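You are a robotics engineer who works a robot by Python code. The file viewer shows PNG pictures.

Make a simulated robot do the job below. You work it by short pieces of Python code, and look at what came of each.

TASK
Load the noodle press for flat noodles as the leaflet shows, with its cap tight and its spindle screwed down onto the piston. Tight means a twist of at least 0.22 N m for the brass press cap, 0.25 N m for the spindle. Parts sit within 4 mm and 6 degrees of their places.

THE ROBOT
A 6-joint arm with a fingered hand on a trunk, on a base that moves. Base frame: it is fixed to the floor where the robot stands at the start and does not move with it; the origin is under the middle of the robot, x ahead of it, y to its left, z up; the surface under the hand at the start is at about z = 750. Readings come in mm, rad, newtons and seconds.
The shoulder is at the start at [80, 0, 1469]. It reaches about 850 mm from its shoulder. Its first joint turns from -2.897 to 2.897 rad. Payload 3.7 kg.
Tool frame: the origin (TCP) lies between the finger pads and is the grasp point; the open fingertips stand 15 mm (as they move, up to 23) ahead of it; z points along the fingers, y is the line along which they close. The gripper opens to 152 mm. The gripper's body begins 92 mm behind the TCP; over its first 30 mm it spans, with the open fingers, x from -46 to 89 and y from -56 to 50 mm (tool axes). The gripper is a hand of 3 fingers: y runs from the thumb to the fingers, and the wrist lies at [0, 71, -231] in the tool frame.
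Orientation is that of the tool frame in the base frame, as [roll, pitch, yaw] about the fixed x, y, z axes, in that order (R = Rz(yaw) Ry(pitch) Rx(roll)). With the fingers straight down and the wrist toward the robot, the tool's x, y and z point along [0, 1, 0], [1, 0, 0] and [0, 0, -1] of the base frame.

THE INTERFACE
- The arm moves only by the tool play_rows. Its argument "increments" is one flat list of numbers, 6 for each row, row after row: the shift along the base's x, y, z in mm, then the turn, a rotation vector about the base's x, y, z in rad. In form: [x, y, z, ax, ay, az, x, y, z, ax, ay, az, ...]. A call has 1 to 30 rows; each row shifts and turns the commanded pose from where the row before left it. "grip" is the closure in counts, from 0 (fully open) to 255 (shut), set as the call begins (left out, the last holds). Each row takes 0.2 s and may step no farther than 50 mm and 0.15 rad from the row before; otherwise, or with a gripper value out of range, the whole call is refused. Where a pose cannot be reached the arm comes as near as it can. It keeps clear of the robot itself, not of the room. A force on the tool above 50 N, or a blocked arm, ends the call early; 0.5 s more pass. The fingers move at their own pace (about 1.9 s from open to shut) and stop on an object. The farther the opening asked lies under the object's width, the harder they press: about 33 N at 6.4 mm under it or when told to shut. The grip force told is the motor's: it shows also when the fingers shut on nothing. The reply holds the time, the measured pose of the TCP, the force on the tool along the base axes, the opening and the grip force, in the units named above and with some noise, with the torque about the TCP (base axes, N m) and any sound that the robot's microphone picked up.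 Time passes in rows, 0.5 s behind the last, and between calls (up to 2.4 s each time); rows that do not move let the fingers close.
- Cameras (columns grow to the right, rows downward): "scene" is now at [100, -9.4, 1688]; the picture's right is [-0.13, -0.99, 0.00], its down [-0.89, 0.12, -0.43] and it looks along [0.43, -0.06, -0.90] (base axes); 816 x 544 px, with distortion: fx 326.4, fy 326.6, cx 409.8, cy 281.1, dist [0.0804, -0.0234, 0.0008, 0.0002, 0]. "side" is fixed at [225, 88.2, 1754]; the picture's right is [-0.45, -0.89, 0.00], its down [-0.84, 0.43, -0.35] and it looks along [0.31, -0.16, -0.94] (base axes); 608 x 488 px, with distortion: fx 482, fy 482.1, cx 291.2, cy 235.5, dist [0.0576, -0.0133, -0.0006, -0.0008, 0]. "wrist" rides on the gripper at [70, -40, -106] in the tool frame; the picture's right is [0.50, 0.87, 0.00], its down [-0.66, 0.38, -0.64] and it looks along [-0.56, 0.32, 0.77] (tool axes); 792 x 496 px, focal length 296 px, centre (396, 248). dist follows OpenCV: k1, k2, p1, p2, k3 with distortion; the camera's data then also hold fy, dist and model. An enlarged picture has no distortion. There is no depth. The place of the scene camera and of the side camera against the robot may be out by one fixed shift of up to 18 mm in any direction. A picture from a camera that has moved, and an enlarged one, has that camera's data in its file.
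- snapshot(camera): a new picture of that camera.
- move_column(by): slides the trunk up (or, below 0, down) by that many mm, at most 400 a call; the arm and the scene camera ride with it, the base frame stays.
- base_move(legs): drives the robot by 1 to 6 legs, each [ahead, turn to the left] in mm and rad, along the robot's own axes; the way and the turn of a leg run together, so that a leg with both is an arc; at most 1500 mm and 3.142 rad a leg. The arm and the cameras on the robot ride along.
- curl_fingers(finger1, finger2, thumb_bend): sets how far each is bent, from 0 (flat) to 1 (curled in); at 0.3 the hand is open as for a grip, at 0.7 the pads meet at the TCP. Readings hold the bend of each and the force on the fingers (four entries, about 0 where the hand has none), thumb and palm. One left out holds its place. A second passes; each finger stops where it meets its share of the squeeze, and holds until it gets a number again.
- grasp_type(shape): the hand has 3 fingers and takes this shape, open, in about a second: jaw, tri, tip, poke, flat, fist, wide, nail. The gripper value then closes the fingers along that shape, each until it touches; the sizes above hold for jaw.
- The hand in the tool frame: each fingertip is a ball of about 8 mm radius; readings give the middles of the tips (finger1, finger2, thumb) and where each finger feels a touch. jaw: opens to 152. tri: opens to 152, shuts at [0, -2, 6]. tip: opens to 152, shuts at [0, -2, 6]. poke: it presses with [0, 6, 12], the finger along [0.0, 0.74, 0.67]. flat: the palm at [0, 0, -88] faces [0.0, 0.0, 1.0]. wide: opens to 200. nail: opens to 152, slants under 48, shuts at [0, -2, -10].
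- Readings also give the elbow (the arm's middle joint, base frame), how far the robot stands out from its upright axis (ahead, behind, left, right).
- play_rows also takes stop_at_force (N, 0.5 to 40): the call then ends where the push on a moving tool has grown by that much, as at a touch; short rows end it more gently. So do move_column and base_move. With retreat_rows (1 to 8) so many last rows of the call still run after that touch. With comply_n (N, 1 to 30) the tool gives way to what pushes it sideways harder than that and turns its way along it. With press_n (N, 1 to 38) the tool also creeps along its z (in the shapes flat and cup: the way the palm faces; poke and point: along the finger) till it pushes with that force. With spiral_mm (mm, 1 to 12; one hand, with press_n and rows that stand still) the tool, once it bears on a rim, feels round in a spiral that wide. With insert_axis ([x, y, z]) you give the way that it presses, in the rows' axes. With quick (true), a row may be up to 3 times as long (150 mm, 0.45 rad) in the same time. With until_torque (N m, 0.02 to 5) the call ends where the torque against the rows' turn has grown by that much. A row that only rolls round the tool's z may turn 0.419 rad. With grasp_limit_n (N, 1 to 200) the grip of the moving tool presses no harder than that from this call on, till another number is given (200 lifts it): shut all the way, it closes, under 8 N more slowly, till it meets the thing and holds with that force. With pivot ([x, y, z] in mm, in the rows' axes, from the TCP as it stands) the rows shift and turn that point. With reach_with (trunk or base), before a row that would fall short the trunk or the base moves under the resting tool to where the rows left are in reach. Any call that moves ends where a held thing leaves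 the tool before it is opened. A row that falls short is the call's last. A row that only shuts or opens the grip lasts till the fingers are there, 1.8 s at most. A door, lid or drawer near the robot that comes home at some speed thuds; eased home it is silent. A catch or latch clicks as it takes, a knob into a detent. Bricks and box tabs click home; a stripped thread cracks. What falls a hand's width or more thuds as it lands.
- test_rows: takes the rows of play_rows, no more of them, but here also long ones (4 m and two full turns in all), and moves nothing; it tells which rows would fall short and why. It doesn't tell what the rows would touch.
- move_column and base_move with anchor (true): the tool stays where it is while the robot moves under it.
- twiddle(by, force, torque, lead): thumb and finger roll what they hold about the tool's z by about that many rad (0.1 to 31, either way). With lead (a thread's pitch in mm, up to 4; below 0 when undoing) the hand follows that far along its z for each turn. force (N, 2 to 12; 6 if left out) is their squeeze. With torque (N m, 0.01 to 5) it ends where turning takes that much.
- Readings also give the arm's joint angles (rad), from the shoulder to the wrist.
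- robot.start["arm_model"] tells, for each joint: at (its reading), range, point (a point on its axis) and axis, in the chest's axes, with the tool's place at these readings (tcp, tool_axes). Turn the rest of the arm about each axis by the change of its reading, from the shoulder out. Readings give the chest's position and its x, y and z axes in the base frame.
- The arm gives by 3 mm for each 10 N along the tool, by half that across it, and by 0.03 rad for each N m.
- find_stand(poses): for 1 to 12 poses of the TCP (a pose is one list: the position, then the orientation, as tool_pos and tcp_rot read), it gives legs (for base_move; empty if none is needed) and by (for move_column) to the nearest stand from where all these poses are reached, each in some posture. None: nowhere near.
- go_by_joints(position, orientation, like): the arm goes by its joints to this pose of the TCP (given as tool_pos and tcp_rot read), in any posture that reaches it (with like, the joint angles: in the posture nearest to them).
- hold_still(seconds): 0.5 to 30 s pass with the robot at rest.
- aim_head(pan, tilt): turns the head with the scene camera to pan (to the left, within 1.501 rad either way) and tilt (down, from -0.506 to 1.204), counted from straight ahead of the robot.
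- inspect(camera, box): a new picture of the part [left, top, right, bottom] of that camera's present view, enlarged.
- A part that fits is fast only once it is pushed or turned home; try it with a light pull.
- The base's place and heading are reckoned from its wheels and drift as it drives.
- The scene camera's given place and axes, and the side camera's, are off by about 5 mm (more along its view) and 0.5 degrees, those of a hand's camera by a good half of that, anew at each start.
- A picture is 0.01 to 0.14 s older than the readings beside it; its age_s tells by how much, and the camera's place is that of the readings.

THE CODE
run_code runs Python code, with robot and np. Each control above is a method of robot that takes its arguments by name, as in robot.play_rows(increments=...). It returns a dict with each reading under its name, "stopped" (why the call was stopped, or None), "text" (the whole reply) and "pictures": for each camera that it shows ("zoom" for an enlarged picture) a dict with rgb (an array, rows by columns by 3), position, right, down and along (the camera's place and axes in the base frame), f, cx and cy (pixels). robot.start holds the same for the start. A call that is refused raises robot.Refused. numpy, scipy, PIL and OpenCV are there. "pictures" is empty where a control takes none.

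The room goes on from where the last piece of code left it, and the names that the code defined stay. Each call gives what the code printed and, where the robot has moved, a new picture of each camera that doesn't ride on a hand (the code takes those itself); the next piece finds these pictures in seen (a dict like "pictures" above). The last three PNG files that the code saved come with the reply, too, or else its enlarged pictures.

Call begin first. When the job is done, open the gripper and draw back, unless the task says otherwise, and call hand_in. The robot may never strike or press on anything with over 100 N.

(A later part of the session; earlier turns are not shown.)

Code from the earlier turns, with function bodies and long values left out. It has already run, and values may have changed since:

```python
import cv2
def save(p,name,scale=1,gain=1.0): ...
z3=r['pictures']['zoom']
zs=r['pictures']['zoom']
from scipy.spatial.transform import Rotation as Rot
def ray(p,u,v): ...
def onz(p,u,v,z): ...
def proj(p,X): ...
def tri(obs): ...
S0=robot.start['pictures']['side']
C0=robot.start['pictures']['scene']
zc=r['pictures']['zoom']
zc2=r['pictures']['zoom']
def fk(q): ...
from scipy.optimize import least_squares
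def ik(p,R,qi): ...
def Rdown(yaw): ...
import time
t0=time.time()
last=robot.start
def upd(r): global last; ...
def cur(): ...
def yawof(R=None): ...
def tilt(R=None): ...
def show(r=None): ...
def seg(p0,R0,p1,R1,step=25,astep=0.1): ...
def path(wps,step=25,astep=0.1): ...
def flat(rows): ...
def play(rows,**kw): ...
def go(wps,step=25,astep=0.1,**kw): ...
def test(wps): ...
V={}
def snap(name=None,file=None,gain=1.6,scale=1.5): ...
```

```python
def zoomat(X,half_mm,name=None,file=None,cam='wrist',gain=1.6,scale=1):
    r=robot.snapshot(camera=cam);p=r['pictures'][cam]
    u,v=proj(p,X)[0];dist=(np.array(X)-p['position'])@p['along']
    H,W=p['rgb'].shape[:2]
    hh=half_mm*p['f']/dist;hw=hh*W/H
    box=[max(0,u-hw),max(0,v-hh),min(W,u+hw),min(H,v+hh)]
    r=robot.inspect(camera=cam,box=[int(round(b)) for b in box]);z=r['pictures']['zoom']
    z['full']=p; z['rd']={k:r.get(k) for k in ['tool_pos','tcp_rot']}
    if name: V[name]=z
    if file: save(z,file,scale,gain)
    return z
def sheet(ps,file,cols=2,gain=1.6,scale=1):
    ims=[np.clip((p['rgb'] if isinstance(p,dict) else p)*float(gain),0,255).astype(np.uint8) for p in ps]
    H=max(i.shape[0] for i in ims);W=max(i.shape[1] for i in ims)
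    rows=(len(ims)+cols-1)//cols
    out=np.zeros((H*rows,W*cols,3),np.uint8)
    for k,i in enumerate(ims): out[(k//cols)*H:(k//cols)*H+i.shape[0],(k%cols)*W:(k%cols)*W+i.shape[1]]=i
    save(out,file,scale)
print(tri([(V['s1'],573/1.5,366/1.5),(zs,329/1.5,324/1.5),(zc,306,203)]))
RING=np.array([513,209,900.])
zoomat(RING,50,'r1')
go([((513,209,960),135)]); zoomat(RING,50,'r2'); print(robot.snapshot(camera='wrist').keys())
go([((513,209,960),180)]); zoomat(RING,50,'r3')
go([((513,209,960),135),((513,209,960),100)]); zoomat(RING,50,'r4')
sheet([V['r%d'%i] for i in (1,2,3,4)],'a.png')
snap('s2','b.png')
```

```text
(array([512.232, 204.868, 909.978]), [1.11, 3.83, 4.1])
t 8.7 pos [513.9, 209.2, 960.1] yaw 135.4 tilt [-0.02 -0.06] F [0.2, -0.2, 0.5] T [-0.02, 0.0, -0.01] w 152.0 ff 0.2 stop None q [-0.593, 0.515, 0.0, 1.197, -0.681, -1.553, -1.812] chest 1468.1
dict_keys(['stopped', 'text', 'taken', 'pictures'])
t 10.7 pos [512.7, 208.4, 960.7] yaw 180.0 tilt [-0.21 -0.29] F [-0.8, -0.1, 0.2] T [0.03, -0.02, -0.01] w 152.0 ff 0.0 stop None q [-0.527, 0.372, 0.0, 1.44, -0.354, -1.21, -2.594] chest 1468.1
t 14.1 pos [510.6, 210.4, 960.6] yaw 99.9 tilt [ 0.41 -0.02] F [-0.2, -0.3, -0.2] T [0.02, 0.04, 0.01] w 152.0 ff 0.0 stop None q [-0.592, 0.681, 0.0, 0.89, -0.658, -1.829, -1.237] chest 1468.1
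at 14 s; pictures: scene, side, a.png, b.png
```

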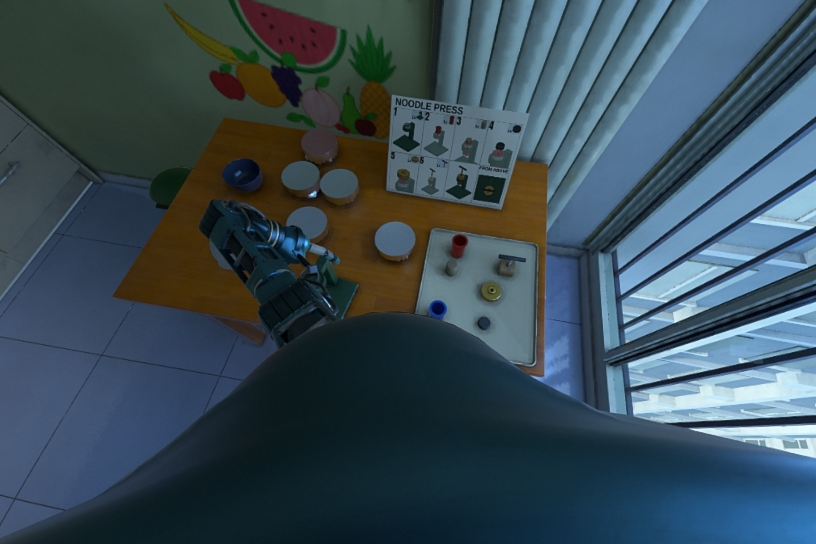

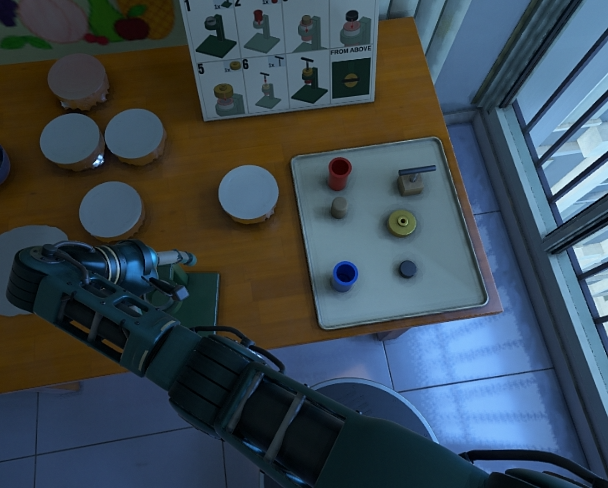

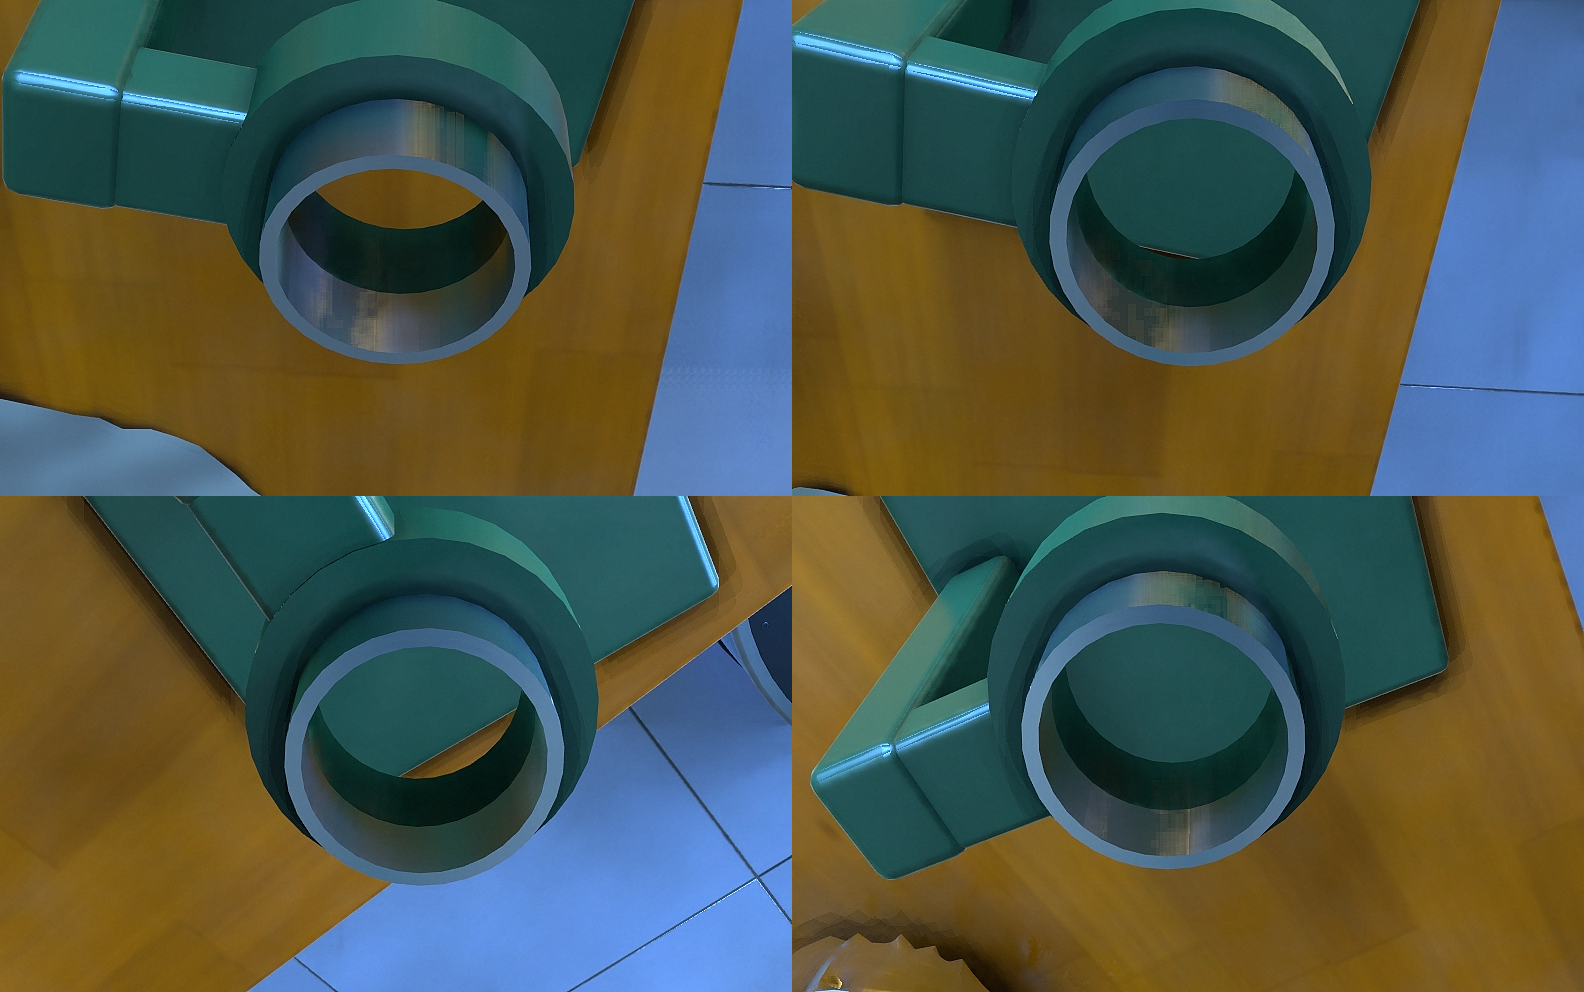

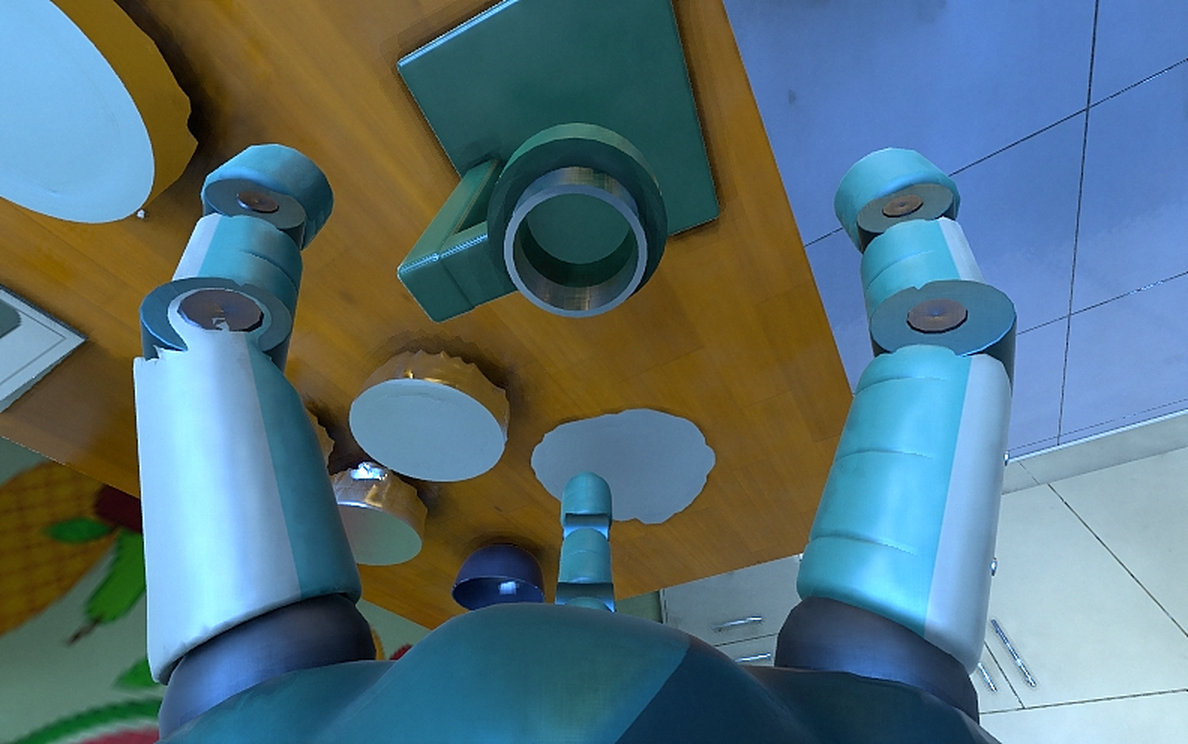

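```python
TH=np.linspace(0,2*np.pi,360,endpoint=False)
def circ(c,r): return np.stack([c[0]+r*np.cos(TH),c[1]+r*np.sin(TH),np.full_like(TH,c[2])],1)
CAL=np.zeros(6)
def cal(p,x=None):
    x=CAL if x is None else x
    Rc=np.stack([p['right'],p['down'],p['along']],1)
    R2=Rc@Rot.from_rotvec(x[3:]).as_matrix()
    q=dict(p);q['position']=np.array(p['position'])+Rc@x[:3];q['right'],q['down'],q['along']=R2.T
    return q
def ext(p,c,r):
    uv=proj(p,circ(c,r));return np.array([uv[:,0].min(),uv[:,0].max(),uv[:,1].min(),uv[:,1].max()])
def fitcirc(obs,c0,r0,fixz=None,fixr=None,x=None):
    def f(v):
        c=[v[0],v[1],v[2] if fixz is None else fixz];r=v[3] if fixr is None else fixr
        res=[]
        for p,e in obs:
            e=np.array(e,float);m=~np.isnan(e);pp=cal(p,x) if p.get('iswrist',True) else p
            sc=((np.array(c)-pp['position'])@pp['along'])/pp['f']
            res+=list(((ext(pp,c,r)-e)*sc)[m])
        return np.r_[res,1e-4*(v[2]-c0[2]),1e-4*(v[3]-r0)]
    s=least_squares(f,np.r_[c0,r0]);return s.x,s.fun[:-2]
OB=[(V['r1'],(259,530,155,364)),(V['r2'],(258,542,99,366)),(V['r3'],(285,565,132,389)),(V['r4'],(229,513,108,373))]
print(fitcirc(OB,RING,26))
for o in OB: print(fitcirc([o],RING,26,fixr=26)[0])
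```

```text
(array([510.275, 201.797, 916.404,  25.651]), array([ 0.179,  0.528,  0.848,  0.955,  0.182,  0.126,  1.018,  0.574,  0.756,  0.693, -2.287, -1.794,  0.691,  0.378,  0.221, -0.075]))
[511.492 204.013 912.018  26.   ]
[510.453 201.907 914.35   26.   ]
[509.537 204.367 915.638  26.   ]
[511.054 201.683 915.235  26.   ]
at 14 s; pictures: none, as the robot has not moved
```

```python
RING=np.array([510.5,202.5,915.])
def Rt(yaw,ax=0,ay=0): return Rot.from_rotvec(np.radians([ax,ay,0])).as_matrix()@Rdown(np.radians(yaw))
poses=[((510,203,965),Rt(85)),((490,170,975),Rt(110)),((530,230,975),Rt(120)),((510,203,945),Rt(140)),((500,160,975),Rt(150,12,0)),((470,203,980),Rt(160,0,-14)),((510,203,945),Rt(175)),((510,203,960),Rt(194)),((530,170,1000),Rt(180)),((510,235,985),Rt(165,-12,0)),((510,203,1010),Rt(135))]
print(robot.test_rows(increments=flat(path(poses,200,1.0)))['text'])
```

```text
every row is in reach
fingertips at the last pose, as now bent (base frame): [[430.0, 181.0, 1004.0], [533.0, 285.0, 1003.0], [571.0, 144.0, 1003.0]]
at 14 s; pictures: scene, side
```

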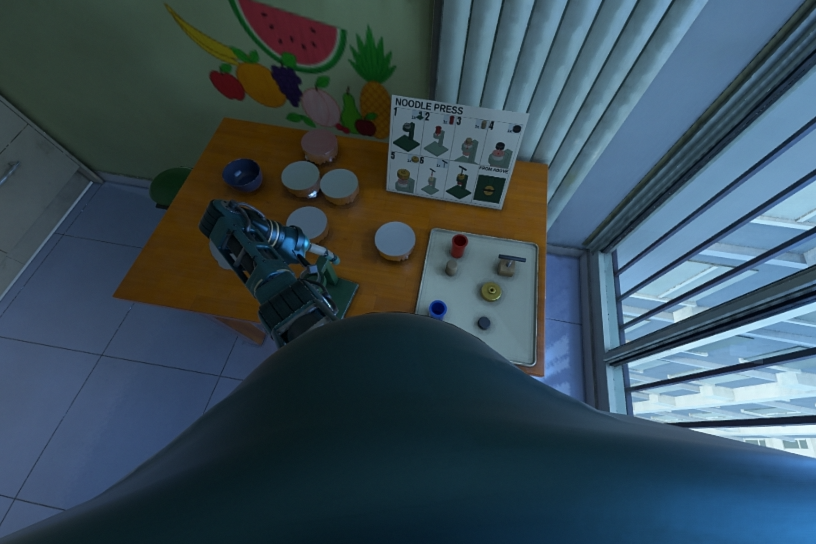

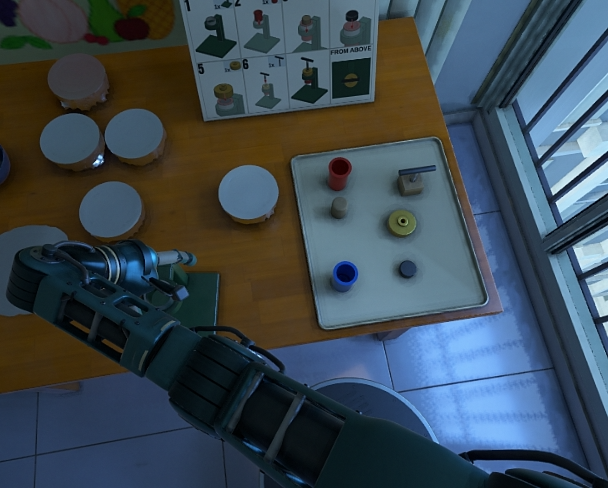

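```python
CV=[]
for k,ps in enumerate(poses):
    go([ps]); upd(robot.hold_still(seconds=0.5))
    z=zoomat(RING,45); z['rd']=dict(last); CV.append(z)
    print('   ',last['tool_pos'],last['tcp_rot'],z['position'],z['full']['position'],z['along'],z['full']['along'])
sheet(CV,'a.png',cols=3,scale=0.66)
```

```text
t 15.1 pos [511.9, 202.8, 963.1] yaw 85.2 tilt [0.06 0.09] F [1.3, 0.6, 0.2] T [0.02, 0.04, -0.04] w 152.0 ff 0.0 stop None q [-0.559, 0.735, 0.0, 0.799, -0.583, -1.934, -1.026] chest 1468.1
    [512.0, 203.1, 963.1] [3.14, -0.001, 3.059] [ 438.6  168.2 1069.7] [ 438.6  168.2 1069.7] [ 0.583  0.274 -0.765] [ 0.583  0.274 -0.765]
t 16.9 pos [487.9, 169.0, 977.0] yaw 109.9 tilt [-0.08 -0.12] F [0.0, -0.2, -0.7] T [0.01, -0.04, 0.0] w 152.0 ff 0.0 stop None q [-0.552, 0.482, 0.0, 1.314, -0.723, -1.876, -1.564] chest 1468.1
    [488.3, 168.9, 976.9] [-3.14, -0.002, -2.797] [ 437.8  110.  1082.2] [ 437.8  110.  1082.2] [ 0.415  0.487 -0.768] [ 0.415  0.487 -0.768]
t 18.6 pos [530.4, 230.4, 974.1] yaw 119.9 tilt [-0.12 -0.24] F [-0.3, 0.1, -0.4] T [0.07, 0.01, -0.05] w 152.0 ff 0.1 stop None q [-0.613, 0.696, 0.0, 0.913, -0.7, -1.66, -1.529] chest 1468.1
    [530.0, 230.3, 974.5] [-3.139, -0.003, -2.62] [ 491.6  162.1 1080. ] [ 491.6  162.1 1080. ] [ 0.322  0.555 -0.767] [ 0.322  0.555 -0.767]
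t 20.3 pos [510.7, 203.4, 945.3] yaw 140.2 tilt [0.34 0.09] F [-0.2, -0.2, -0.9] T [0.03, -0.02, -0.03] w 152.0 ff 0.1 stop None q [-0.585, 0.471, 0.0, 1.215, -0.668, -1.471, -1.866] chest 1468.1
    [511.0, 203.3, 945.0] [-3.138, 0.003, -2.268] [ 497.9  124.6 1050.4] [ 497.9  124.6 1050.4] [ 0.115  0.634 -0.764] [ 0.115  0.634 -0.764]
t 21.8 pos [499.1, 161.2, 976.6] yaw 151.1 tilt [-0.04 12.2 ] F [-0.3, -0.4, 0.9] T [0.01, -0.04, 0.02] w 152.0 ff 0.0 stop None q [-0.387, 0.283, 0.0, 1.644, -0.358, -1.419, -2.21] chest 1468.1
    [498.9, 161.1, 976.1] [3.035, 0.186, -2.096] [ 500.1   60.1 1062.2] [ 500.1   60.1 1062.2] [-0.004  0.792 -0.61 ] [-0.004  0.792 -0.61 ]
t 23.6 pos [470.0, 203.6, 979.5] yaw 159.2 tilt [13.85 -0.35] F [-0.4, 0.4, 0.8] T [0.01, 0.02, 0.02] w 152.0 ff 0.0 stop None q [-0.7, 0.178, 0.0, 1.707, -0.759, -1.332, -2.089] chest 1468.1
    [470.2, 203.6, 979.6] [-2.912, 0.078, -1.915] [ 459.7  124.4 1084.9] [ 459.7  124.4 1084.9] [ 0.079  0.631 -0.772] [ 0.079  0.631 -0.772]
t 25.4 pos [510.4, 202.7, 943.7] yaw 174.8 tilt [-0.09  0.07] F [-0.4, 0.3, 0.4] T [0.03, 0.02, -0.03] w 152.0 ff 0.1 stop None q [-0.522, 0.361, 0.0, 1.391, -0.408, -1.183, -2.484] chest 1468.1
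    [510.6, 202.8, 943.6] [3.14, 0.001, -1.661] [ 545.4  128.7 1049.7] [ 545.4  128.7 1049.7] [-0.271  0.587 -0.763] [-0.271  0.587 -0.763]
t 27.2 pos [510.2, 203.5, 960.4] yaw -165.9 tilt [ 0.14 -0.2 ] F [-0.6, -0.3, 0.2] T [0.01, 0.01, 0.01] w 152.0 ff 0.0 stop None q [-0.476, 0.333, 0.0, 1.497, -0.164, -1.15, -2.899] chest 1468.1
    [510.1, 203.7, 960.1] [-3.14, -0.004, -1.325] [ 566.8  145.9 1066.3] [ 566.8  145.9 1066.3] [-0.447  0.462 -0.766] [-0.447  0.462 -0.766]
t 28.7 pos [528.5, 168.4, 999.8] yaw 179.8 tilt [-0.38  0.4 ] F [-0.1, 0.1, 0.9] T [0.01, 0.01, 0.01] w 152.0 ff 0.1 stop None q [-0.415, 0.38, 0.0, 1.578, -0.267, -1.318, -2.738] chest 1468.1
    [528.7, 168.4, 999.7] [3.134, 0.006, -1.572] [ 570.3   99.  1104.1] [ 570.3   99.  1104.1] [-0.326  0.562 -0.76 ] [-0.326  0.562 -0.76 ]
t 30.5 pos [510.8, 235.7, 985.9] yaw 165.5 tilt [  0.23 -12.36] F [0.5, -0.7, 0.4] T [0.0, 0.02, -0.02] w 152.0 ff 0.0 stop None q [-0.698, 0.55, 0.0, 1.197, -0.717, -1.429, -2.272] chest 1468.1
    [510.9, 235.9, 985.8] [-3.082, -0.207, -1.838] [ 531.9  184.  1106. ] [ 531.9  184.  1106. ] [-0.164  0.443 -0.881] [-0.164  0.443 -0.881]
t 32.6 pos [509.4, 202.8, 1009.5] yaw 135.1 tilt [0.31 0.26] F [0.1, -0.4, 0.2] T [0.02, -0.01, 0.01] w 152.0 ff 0.1 stop None q [-0.586, 0.506, 0.0, 1.398, -0.688, -1.695, -1.934] chest 1469.5
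    [509.3, 203.0, 1009.3] [-3.14, 0.004, -2.351] [ 489.8  124.6 1114.5] [ 489.8  124.6 1114.5] [ 0.169  0.624 -0.763] [ 0.169  0.624 -0.763]
at 33 s; pictures: scene, side, a.png
```

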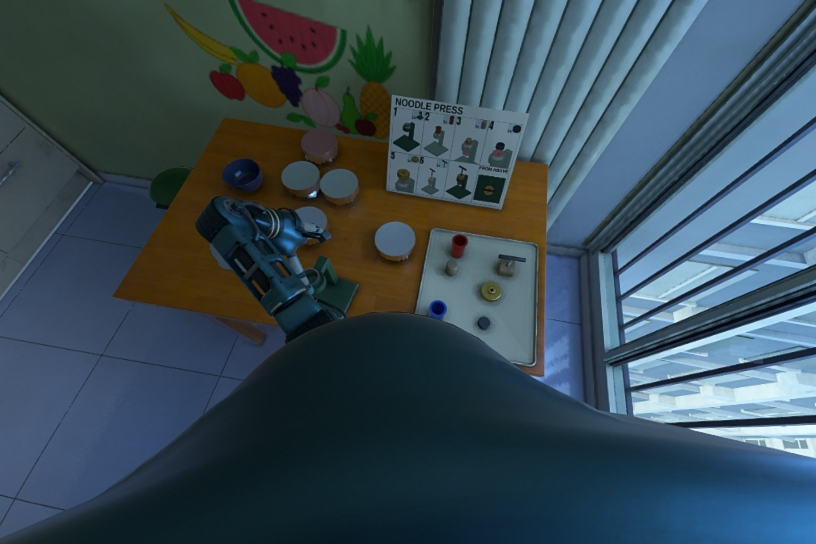

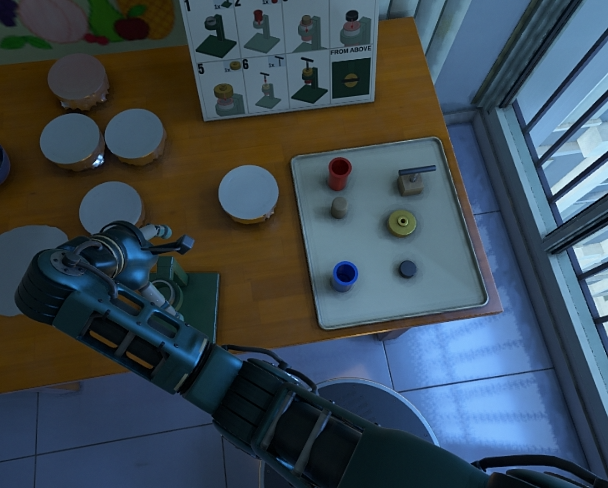

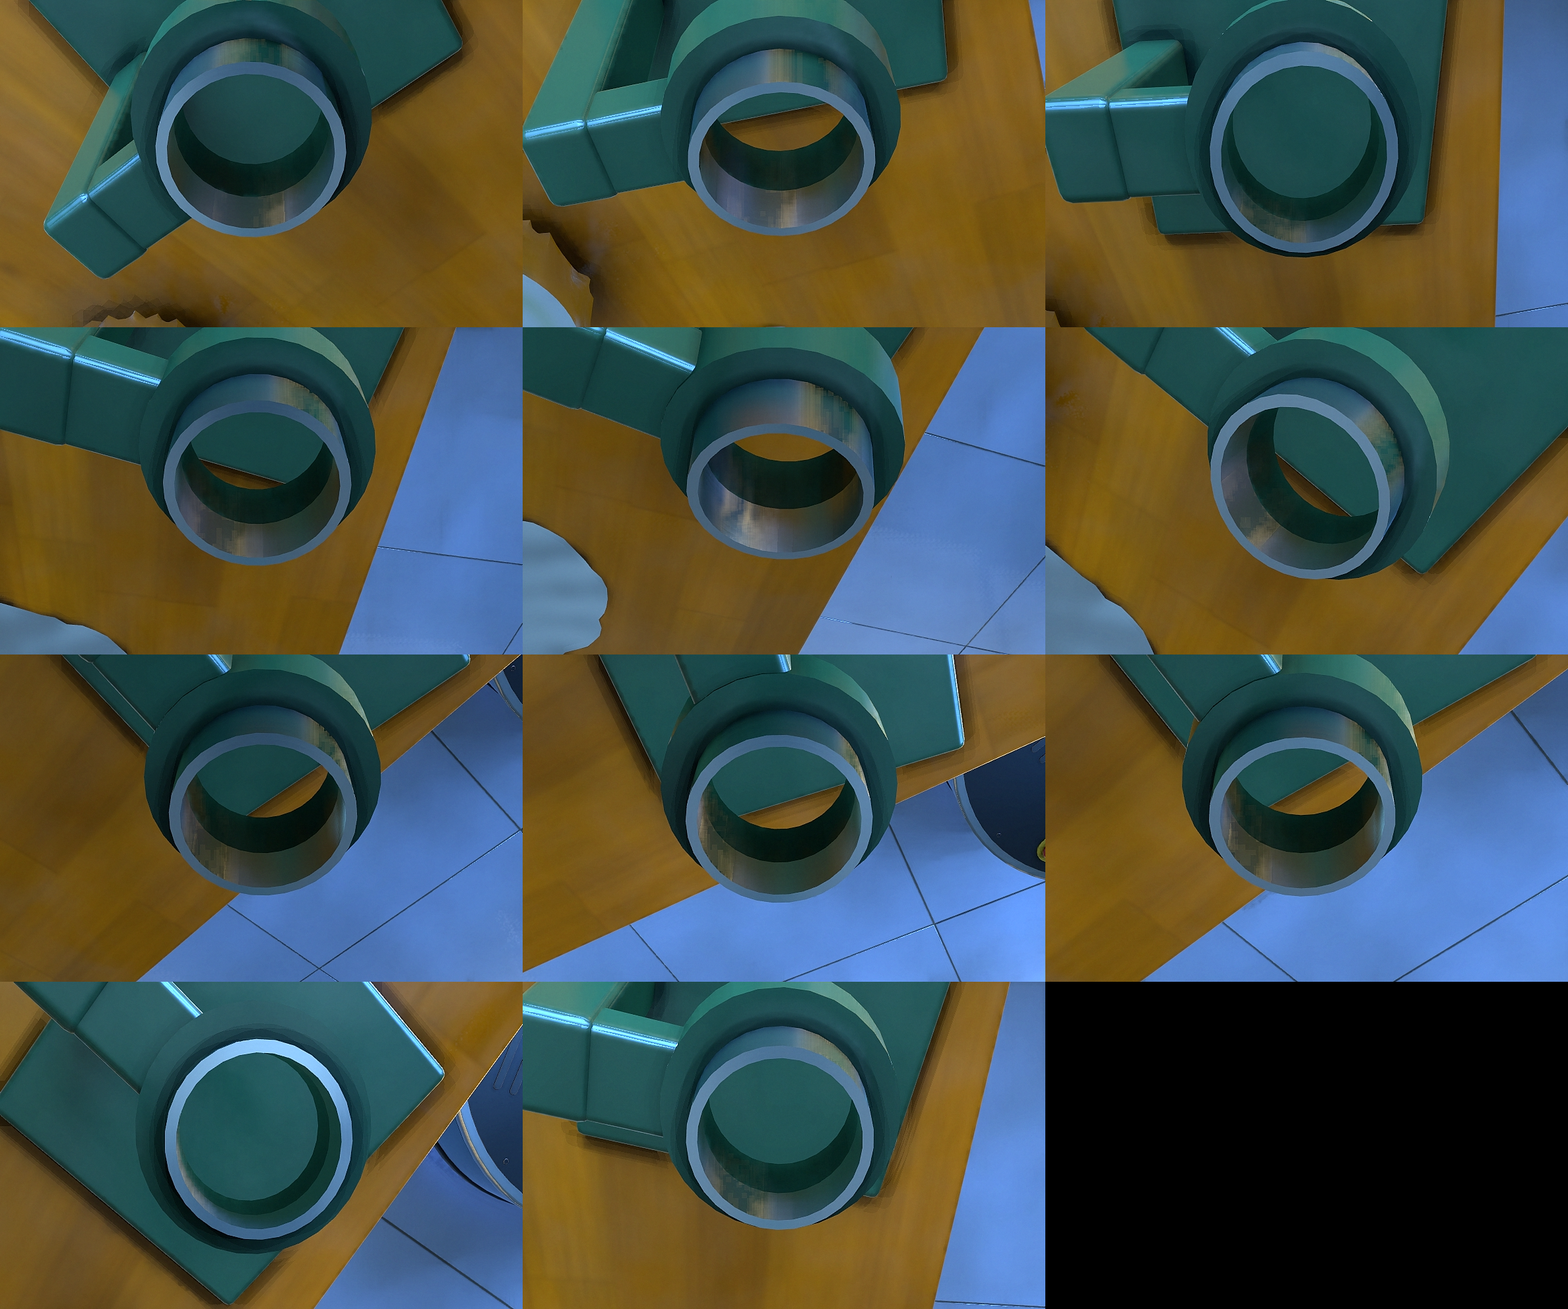

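```python
from scipy.ndimage import map_coordinates, gaussian_filter
from scipy.optimize import minimize
def gradimg(p,s):
    a=p['rgb'].astype(np.float32)
    a=cv2.GaussianBlur(a,(0,0),s)
    return cv2.Sobel(a,cv2.CV_32F,1,0,ksize=3)/8,cv2.Sobel(a,cv2.CV_32F,0,1,ksize=3)/8
def escore(g,uv,mask=None):
    t=np.roll(uv,-1,0)-np.roll(uv,1,0);n=np.stack([t[:,1],-t[:,0]],1);n/=np.linalg.norm(n,axis=1)[:,None]
    mx=uv[:,0].astype(np.float32)[None];my=uv[:,1].astype(np.float32)[None]
    gx=cv2.remap(g[0],mx,my,cv2.INTER_LINEAR)[0];gy=cv2.remap(g[1],mx,my,cv2.INTER_LINEAR)[0]
    s=np.sqrt(np.linalg.norm(gx*n[:,:1]+gy*n[:,1:],axis=1))
    return s.mean() if mask is None else s[mask].mean()
def autofit(p,c0,radii,srch=5,dz=None,fitr=False,mask=None,pc=None):
    # single view: centre in 3D from known radii (list of (r,dz)); returns centre
    pc=pc or cal(p)
    o=pc['position'];d=np.array(c0)-o;D=np.linalg.norm(d);d/=D
    e1=np.cross(d,[0,0,1.]);e1/=np.linalg.norm(e1);e2=np.cross(d,e1)
    def C(v): return np.array(c0)+e1*v[0]+e2*v[1]+d*v[2]*4
    def sc(v,g): return -sum(escore(g,proj(pc,circ(C(v)+[0,0,h],r)),mask) for r,h in radii)
    g=gradimg(p,2.5)
    best=min(((sc((a,b,c),g),a,b,c) for a in np.arange(-srch,srch+.1,0.8) for b in np.arange(-srch,srch+.1,0.8) for c in (-1,0,1)))
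    v=np.array(best[1:],float)
    for s in (2.0,1.0):
        g=gradimg(p,s);v=minimize(sc,v,args=(g,),method='Nelder-Mead',options=dict(initial_simplex=v+np.r_[[[0,0,0]],np.eye(3)*0.4],xatol=0.01,fatol=1e-4)).x
    return C(v),-sc(v,g)
def overlay(p,circles,pc=None,gain=1.6):
    pc=pc or cal(p);a=np.clip(p['rgb']*float(gain),0,255).astype(np.uint8).copy()
    for c,r in circles:
        for u,v in proj(pc,circ(c,r))[::4]: cv2.circle(a,(int(round(u)),int(round(v))),1,(255,255,0),-1)
    return a
ALL=CV+[V['r%d'%i] for i in (1,2,3,4)]
RO=25.65;RI=RO*239/271
res=[autofit(p,RING,[(RO,0),(RI,0)]) for p in ALL]
for r_ in res: print(r_)
sheet([overlay(p,[(c,RO),(c,RI)]) for p,(c,s) in zip(ALL,res)][:6],'a.png',cols=2,gain=1)
```

```text
(array([509.666, 198.645, 916.288]), np.float64(9.234565264878457))
(array([511.214, 201.707, 915.378]), np.float64(8.596911621738464))
(array([511.006, 201.745, 915.647]), np.float64(9.10289524593303))
(array([511.81 , 202.197, 915.654]), np.float64(7.642075569908332))
(array([511.133, 203.556, 916.628]), np.float64(7.698592054424262))
(array([512.352, 203.136, 916.635]), np.float64(9.381828970948785))
(array([510.054, 202.86 , 916.611]), np.float64(7.580127099577961))
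(array([510.19 , 204.803, 916.379]), np.float64(8.663797264259427))
(array([510.662, 204.192, 914.613]), np.float64(8.646099693630992))
(array([511.231, 202.841, 916.166]), np.float64(11.68392390988593))
(array([511.509, 201.616, 915.969]), np.float64(9.529587437300568))
(array([510.637, 201.67 , 914.86 ]), np.float64(7.7310176411094975))
(array([510.273, 200.826, 916.522]), np.float64(8.01462236736539))
(array([510.28 , 203.643, 917.575]), np.float64(8.59136623198453))
(array([510.318, 201.144, 916.997]), np.float64(9.017538564617777))
at 33 s; pictures: a.png
```

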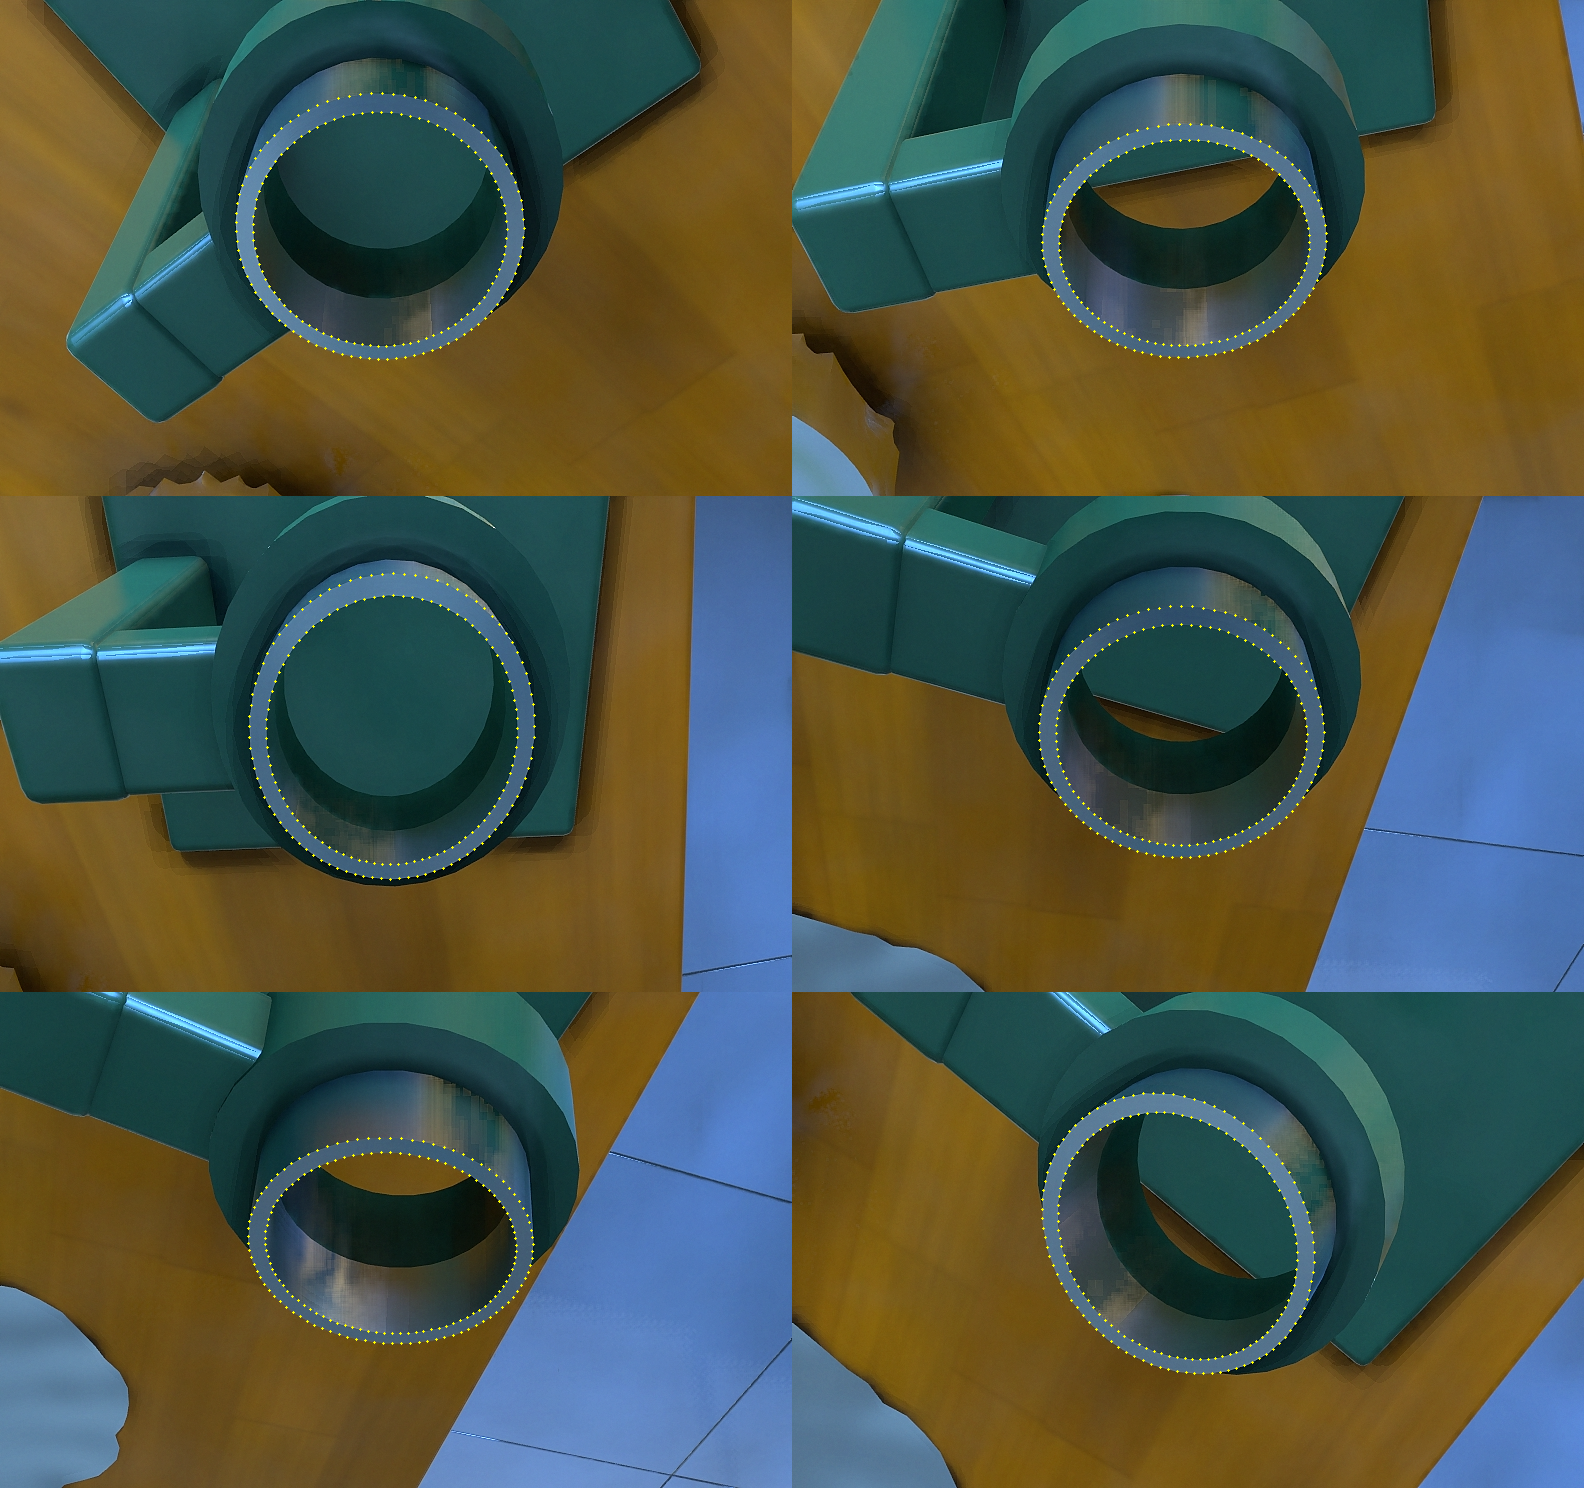

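```python
def Rc_(p): return np.stack([p['right'],p['down'],p['along']],1)
PC=[Rc_(p).T@(c-p['position']) for p,(c,s) in zip(ALL,res)]
def f(v):
    x=v[:6];X=v[6:9];s=1+v[9];out=[]
    for p,pc in zip(ALL,PC):
        q=cal(p,x);out+=list((q['position']+Rc_(q)@(pc*s)-X)/0.5)
    return np.r_[out,x[:3]/2.5,x[3:]/0.006,v[9]/0.03]
s=least_squares(f,np.r_[np.zeros(6),RING,0]);print(s.x,np.degrees(s.x[3:6]));print((s.fun[:-7]*0.5).reshape(-1,3))
cov=np.linalg.inv(s.jac.T@s.jac);print(np.sqrt(np.diag(cov)))
for p in CV:
    R=Rot.from_euler('xyz',p['rd']['tcp_rot']).as_matrix();print(R.T@(p['position']-np.array(p['rd']['tool_pos'])),R.T@p['along'])
```

```text
[  2.268   0.069  -1.011  -0.006   0.002   0.004 508.41  202.181 918.969  -0.009] [-0.361  0.094  0.202]
[[-0.233 -1.258  0.041]
 [ 0.387  0.697 -0.436]
 [ 0.222  0.959 -0.667]
 [ 0.739 -0.039 -0.735]
 [-0.072  0.14   0.569]
 [ 0.461  0.208 -0.235]
 [-0.482 -0.879  0.247]
 [ 0.179  0.457  0.148]
 [ 0.173  0.146 -1.   ]
 [ 0.176  0.529  0.192]
 [ 0.29   0.047  0.189]
 [-0.695 -0.648 -0.551]
 [-0.792 -1.017  0.242]
 [-0.207 -0.173  1.325]
 [-0.146  0.832  0.669]]
[0.726 0.981 1.235 0.003 0.004 0.004 0.255 0.253 1.183 0.004]
[  70.377  -40.667 -106.595] [-0.559  0.32   0.765]
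[  67.639  -38.545 -105.104] [-0.557  0.319  0.767]
[  67.591  -40.271 -105.194] [-0.558  0.323  0.764]
[  68.429  -40.868 -105.46 ] [-0.558  0.322  0.765]
[  69.366  -40.676 -105.591] [-0.559  0.321  0.765]
[  69.655  -41.676 -104.318] [-0.558  0.321  0.765]
[  70.558  -41.164 -106.236] [-0.559  0.322  0.764]
[  70.284  -41.1   -105.854] [-0.56   0.322  0.763]
[  68.722  -40.886 -105.128] [-0.557  0.321  0.766]
[  68.267  -40.359 -106.27 ] [-0.557  0.321  0.766]
[  69.02   -41.456 -105.411] [-0.56   0.32   0.764]
at 33 s; pictures: none, as the robot has not moved
```

```python
def TR(rd): return np.array(rd['tool_pos'],float),Rot.from_euler('xyz',rd['tcp_rot']).as_matrix()
pm=np.mean([TR(p['rd'])[1].T@(p['position']-TR(p['rd'])[0]) for p in CV],0)
Rm=Rot.from_matrix([TR(p['rd'])[1].T@Rc_(p) for p in CV]).mean().as_matrix()
def fromtcp(p):
    t,R=TR(p['rd']);q=dict(p);q['position']=t+R@pm;q['right'],q['down'],q['along']=(R@Rm).T;return q
for name,L in (('given',CV),('tcp',[fromtcp(p) for p in CV])):
    def f(v):
        x=v[:6];X=v[6:9];s=1+v[9];out=[]
        for p,pc in zip(L,PC):
            q=cal(p,x);out+=list((q['position']+Rc_(q)@(pc*s)-X)/0.5)
        return np.r_[out,x[:3]/2.5,x[3:]/0.006,v[9]/0.03]
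    s=least_squares(f,np.r_[np.zeros(6),RING,0]);print(name,s.x,np.degrees(s.x[3:6]),(s.fun[:-7]*0.5).std());print((s.fun[:-7]*0.5).reshape(-1,3).T)
for p in CV:
    t,R=TR(p['rd']);T=fk(p['rd']['joint angles']);ch=np.array(p['rd']['chest position']);A=np.array(p['rd']['chest axes']).T
    print(t-(A@T[:3,3]+ch),p['position']-fromtcp(p)['position'],p['rd']['robot x, y, heading'],ch)
```

```text
given [  2.335   0.476  -0.753  -0.002   0.002   0.002 508.423 202.073 918.687  -0.01 ] [-0.134  0.142  0.136] 0.47730357971792436
[[-0.484  0.029  0.009  0.544 -0.298  0.337 -0.599  0.17   0.154  0.111  0.029]
 [-1.082  0.73   0.943 -0.019  0.024  0.046 -0.947  0.319 -0.173  0.32  -0.161]
 [ 0.214 -0.413 -0.357 -0.584  0.581 -0.067  0.385  0.3   -0.964  0.514  0.39 ]]
tcp [  3.463   1.138  -2.89   -0.002   0.002   0.    507.334 201.77  919.556  -0.003] [-0.115  0.092  0.024] 0.47416257596354333
[[ 1.039 -0.148 -0.869  0.225  0.227 -0.387 -0.459  0.421  0.16   0.59  -0.799]
 [ 0.019 -0.421 -0.228 -0.286  0.192  0.774  0.019  0.579 -0.412 -0.663  0.426]
 [-0.734  0.35  -0.03  -0.277  0.442  0.757 -0.187 -0.094 -0.487  0.047  0.214]]
[ 0.199 -0.93  -0.727] [-1.287  0.135  1.036] [1.0, -1.6, -0.003] [   0.3    0.3 1468.1]
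[-0.559 -0.992  1.073] [ 0.631  2.512 -0.463] [1.0, -1.6, -0.003] [   0.2    0.1 1468.1]
[-1.283 -0.693  0.53 ] [ 1.08   1.111 -0.372] [1.0, -1.6, -0.003] [   0.4    0.5 1468.1]
[-0.604 -1.175 -0.09 ] [ 0.551  0.391 -0.098] [1.0, -1.6, -0.003] [   0.3    0.2 1468.1]
[-1.2    0.115  0.698] [-0.159 -0.237 -0.02 ] [1.0, -1.6, -0.003] [   0.3    0.2 1468.1]
[-1.435  0.729  0.864] [ 0.997 -0.882 -1.028] [1.0, -1.6, -0.003] [   0.1    0.5 1468.1]
[-1.384 -0.389 -0.104] [ 0.334 -1.512  0.674] [1.0, -1.6, -0.003] [   0.5    0.3 1468.1]
[-0.308  0.562  0.848] [ 0.682 -1.066  0.3  ] [1.0, -1.6, -0.003] [   0.4    0.2 1468.1]
[-0.954 -1.139 -0.14 ] [ 0.187  0.363 -0.432] [1.0, -1.6, -0.003] [   0.4    0.2 1468.1]
[-0.305  0.179 -0.659] [-0.118  1.006  0.507] [1.0, -1.6, -0.003] [   0.7   -0.2 1469.4]
[-0.445  0.065 -1.132] [ 0.584 -0.489 -0.148] [1.0, -1.6, -0.003] [  -1.     0.6 1469.5]
at 33 s; pictures: none, as the robot has not moved
```

```python
CAL=np.array([2.3,0.3,-0.9,-0.004,0.002,0.003]);RING=np.array([508.4,202.1,918.8]);RO=25.4;RI=22.4
print('leaflet foot',onz(S0,204,121,750),onz(S0,375,101,750))
print('bowl',tri([(S0,248,193),(C0,395,240)]))
print('red top',tri([(z3,172,90),(zc2,320,94)]))
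print('spindle',tri([(z3,358,98),(zc2,554,172)]))
go([((500,0,1000),120),((520,-200,1000),110)],step=35)
snap('t1','a.png')
```

```text
leaflet foot [912.321 -24.885 750.   ] [ 774.435 -422.137  750.   ]
bowl (array([674.517, -35.822, 790.72 ]), [3.45, 3.45])
red top (array([ 624.43 , -235.161,  822.674]), [2.39, 2.39])
spindle (array([ 540.783, -376.308,  827.362]), [2.3, 2.3])
t 36.1 pos [519.6, -200.3, 1001.5] yaw 109.9 tilt [-0.14  0.23] F [0.1, 0.2, 0.4] T [-0.02, 0.01, 0.0] w 152.0 ff 0.1 stop None q [0.312, 0.45, 0.0, 1.464, -0.532, -1.463, -2.297] chest 1469.5
at 36 s; pictures: scene, side, a.png
```

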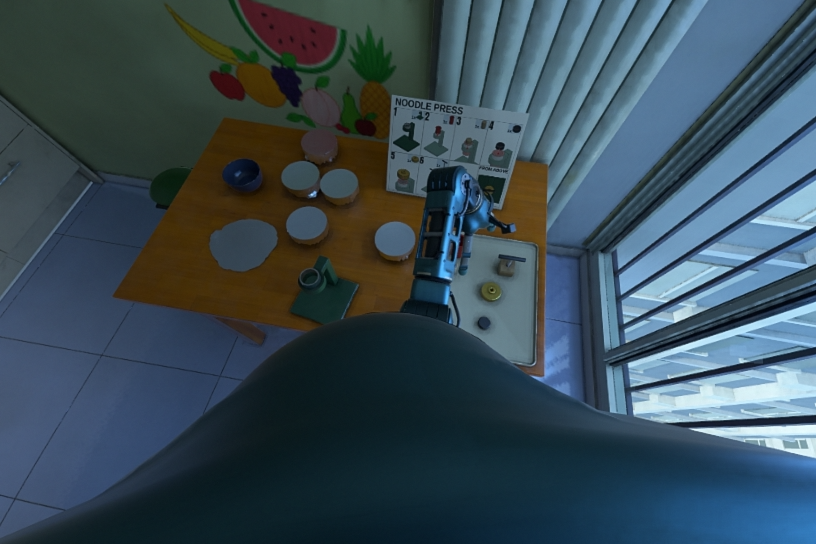

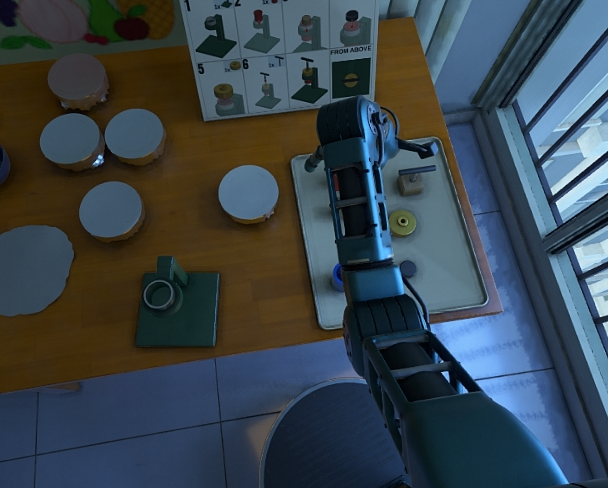

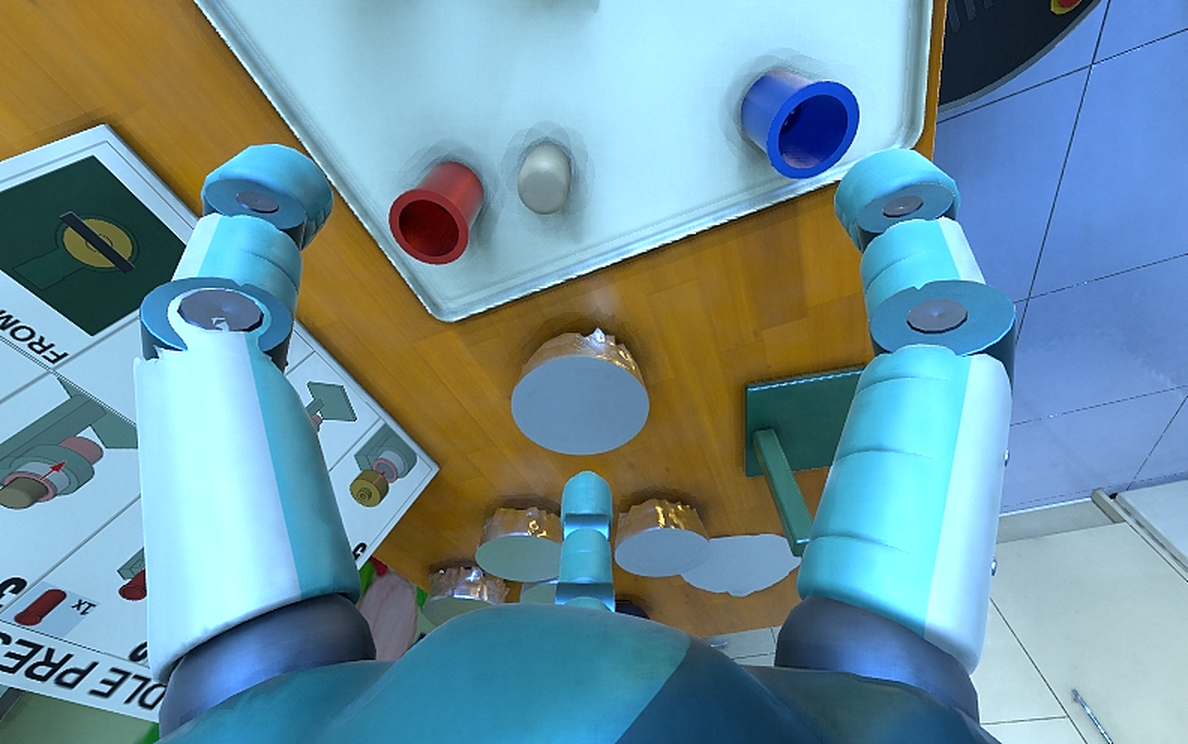

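```python
show(upd(robot.move_column(by=-110)))
RED=np.array([621,-236,828.])
go([((650,-202,905),110)])
upd(robot.hold_still(seconds=0.5))
z=zoomat(RED-[0,0,25],45,'red1');save(z,'a.png',1.5,3.5)
snap('t2','b.png')
```

```text
t 38.0 pos [519.9, -200.5, 891.1] yaw 109.9 tilt [-0.12  0.17] F [0.1, -0.2, -0.2] T [-0.03, 0.01, 0.0] w 152.0 ff 0.0 stop None q [0.312, 0.45, 0.0, 1.468, -0.534, -1.463, -2.297] chest 1357.9
t 39.7 pos [651.1, -201.1, 905.7] yaw 109.7 tilt [ 0.14 -0.23] F [0.3, -0.6, 0.2] T [-0.02, 0.0, 0.01] w 152.0 ff 0.0 stop None q [0.239, 1.019, 0.0, 0.398, -0.654, -1.084, -1.939] chest 1357.9
at 40 s; pictures: scene, side, a.png, b.png
```

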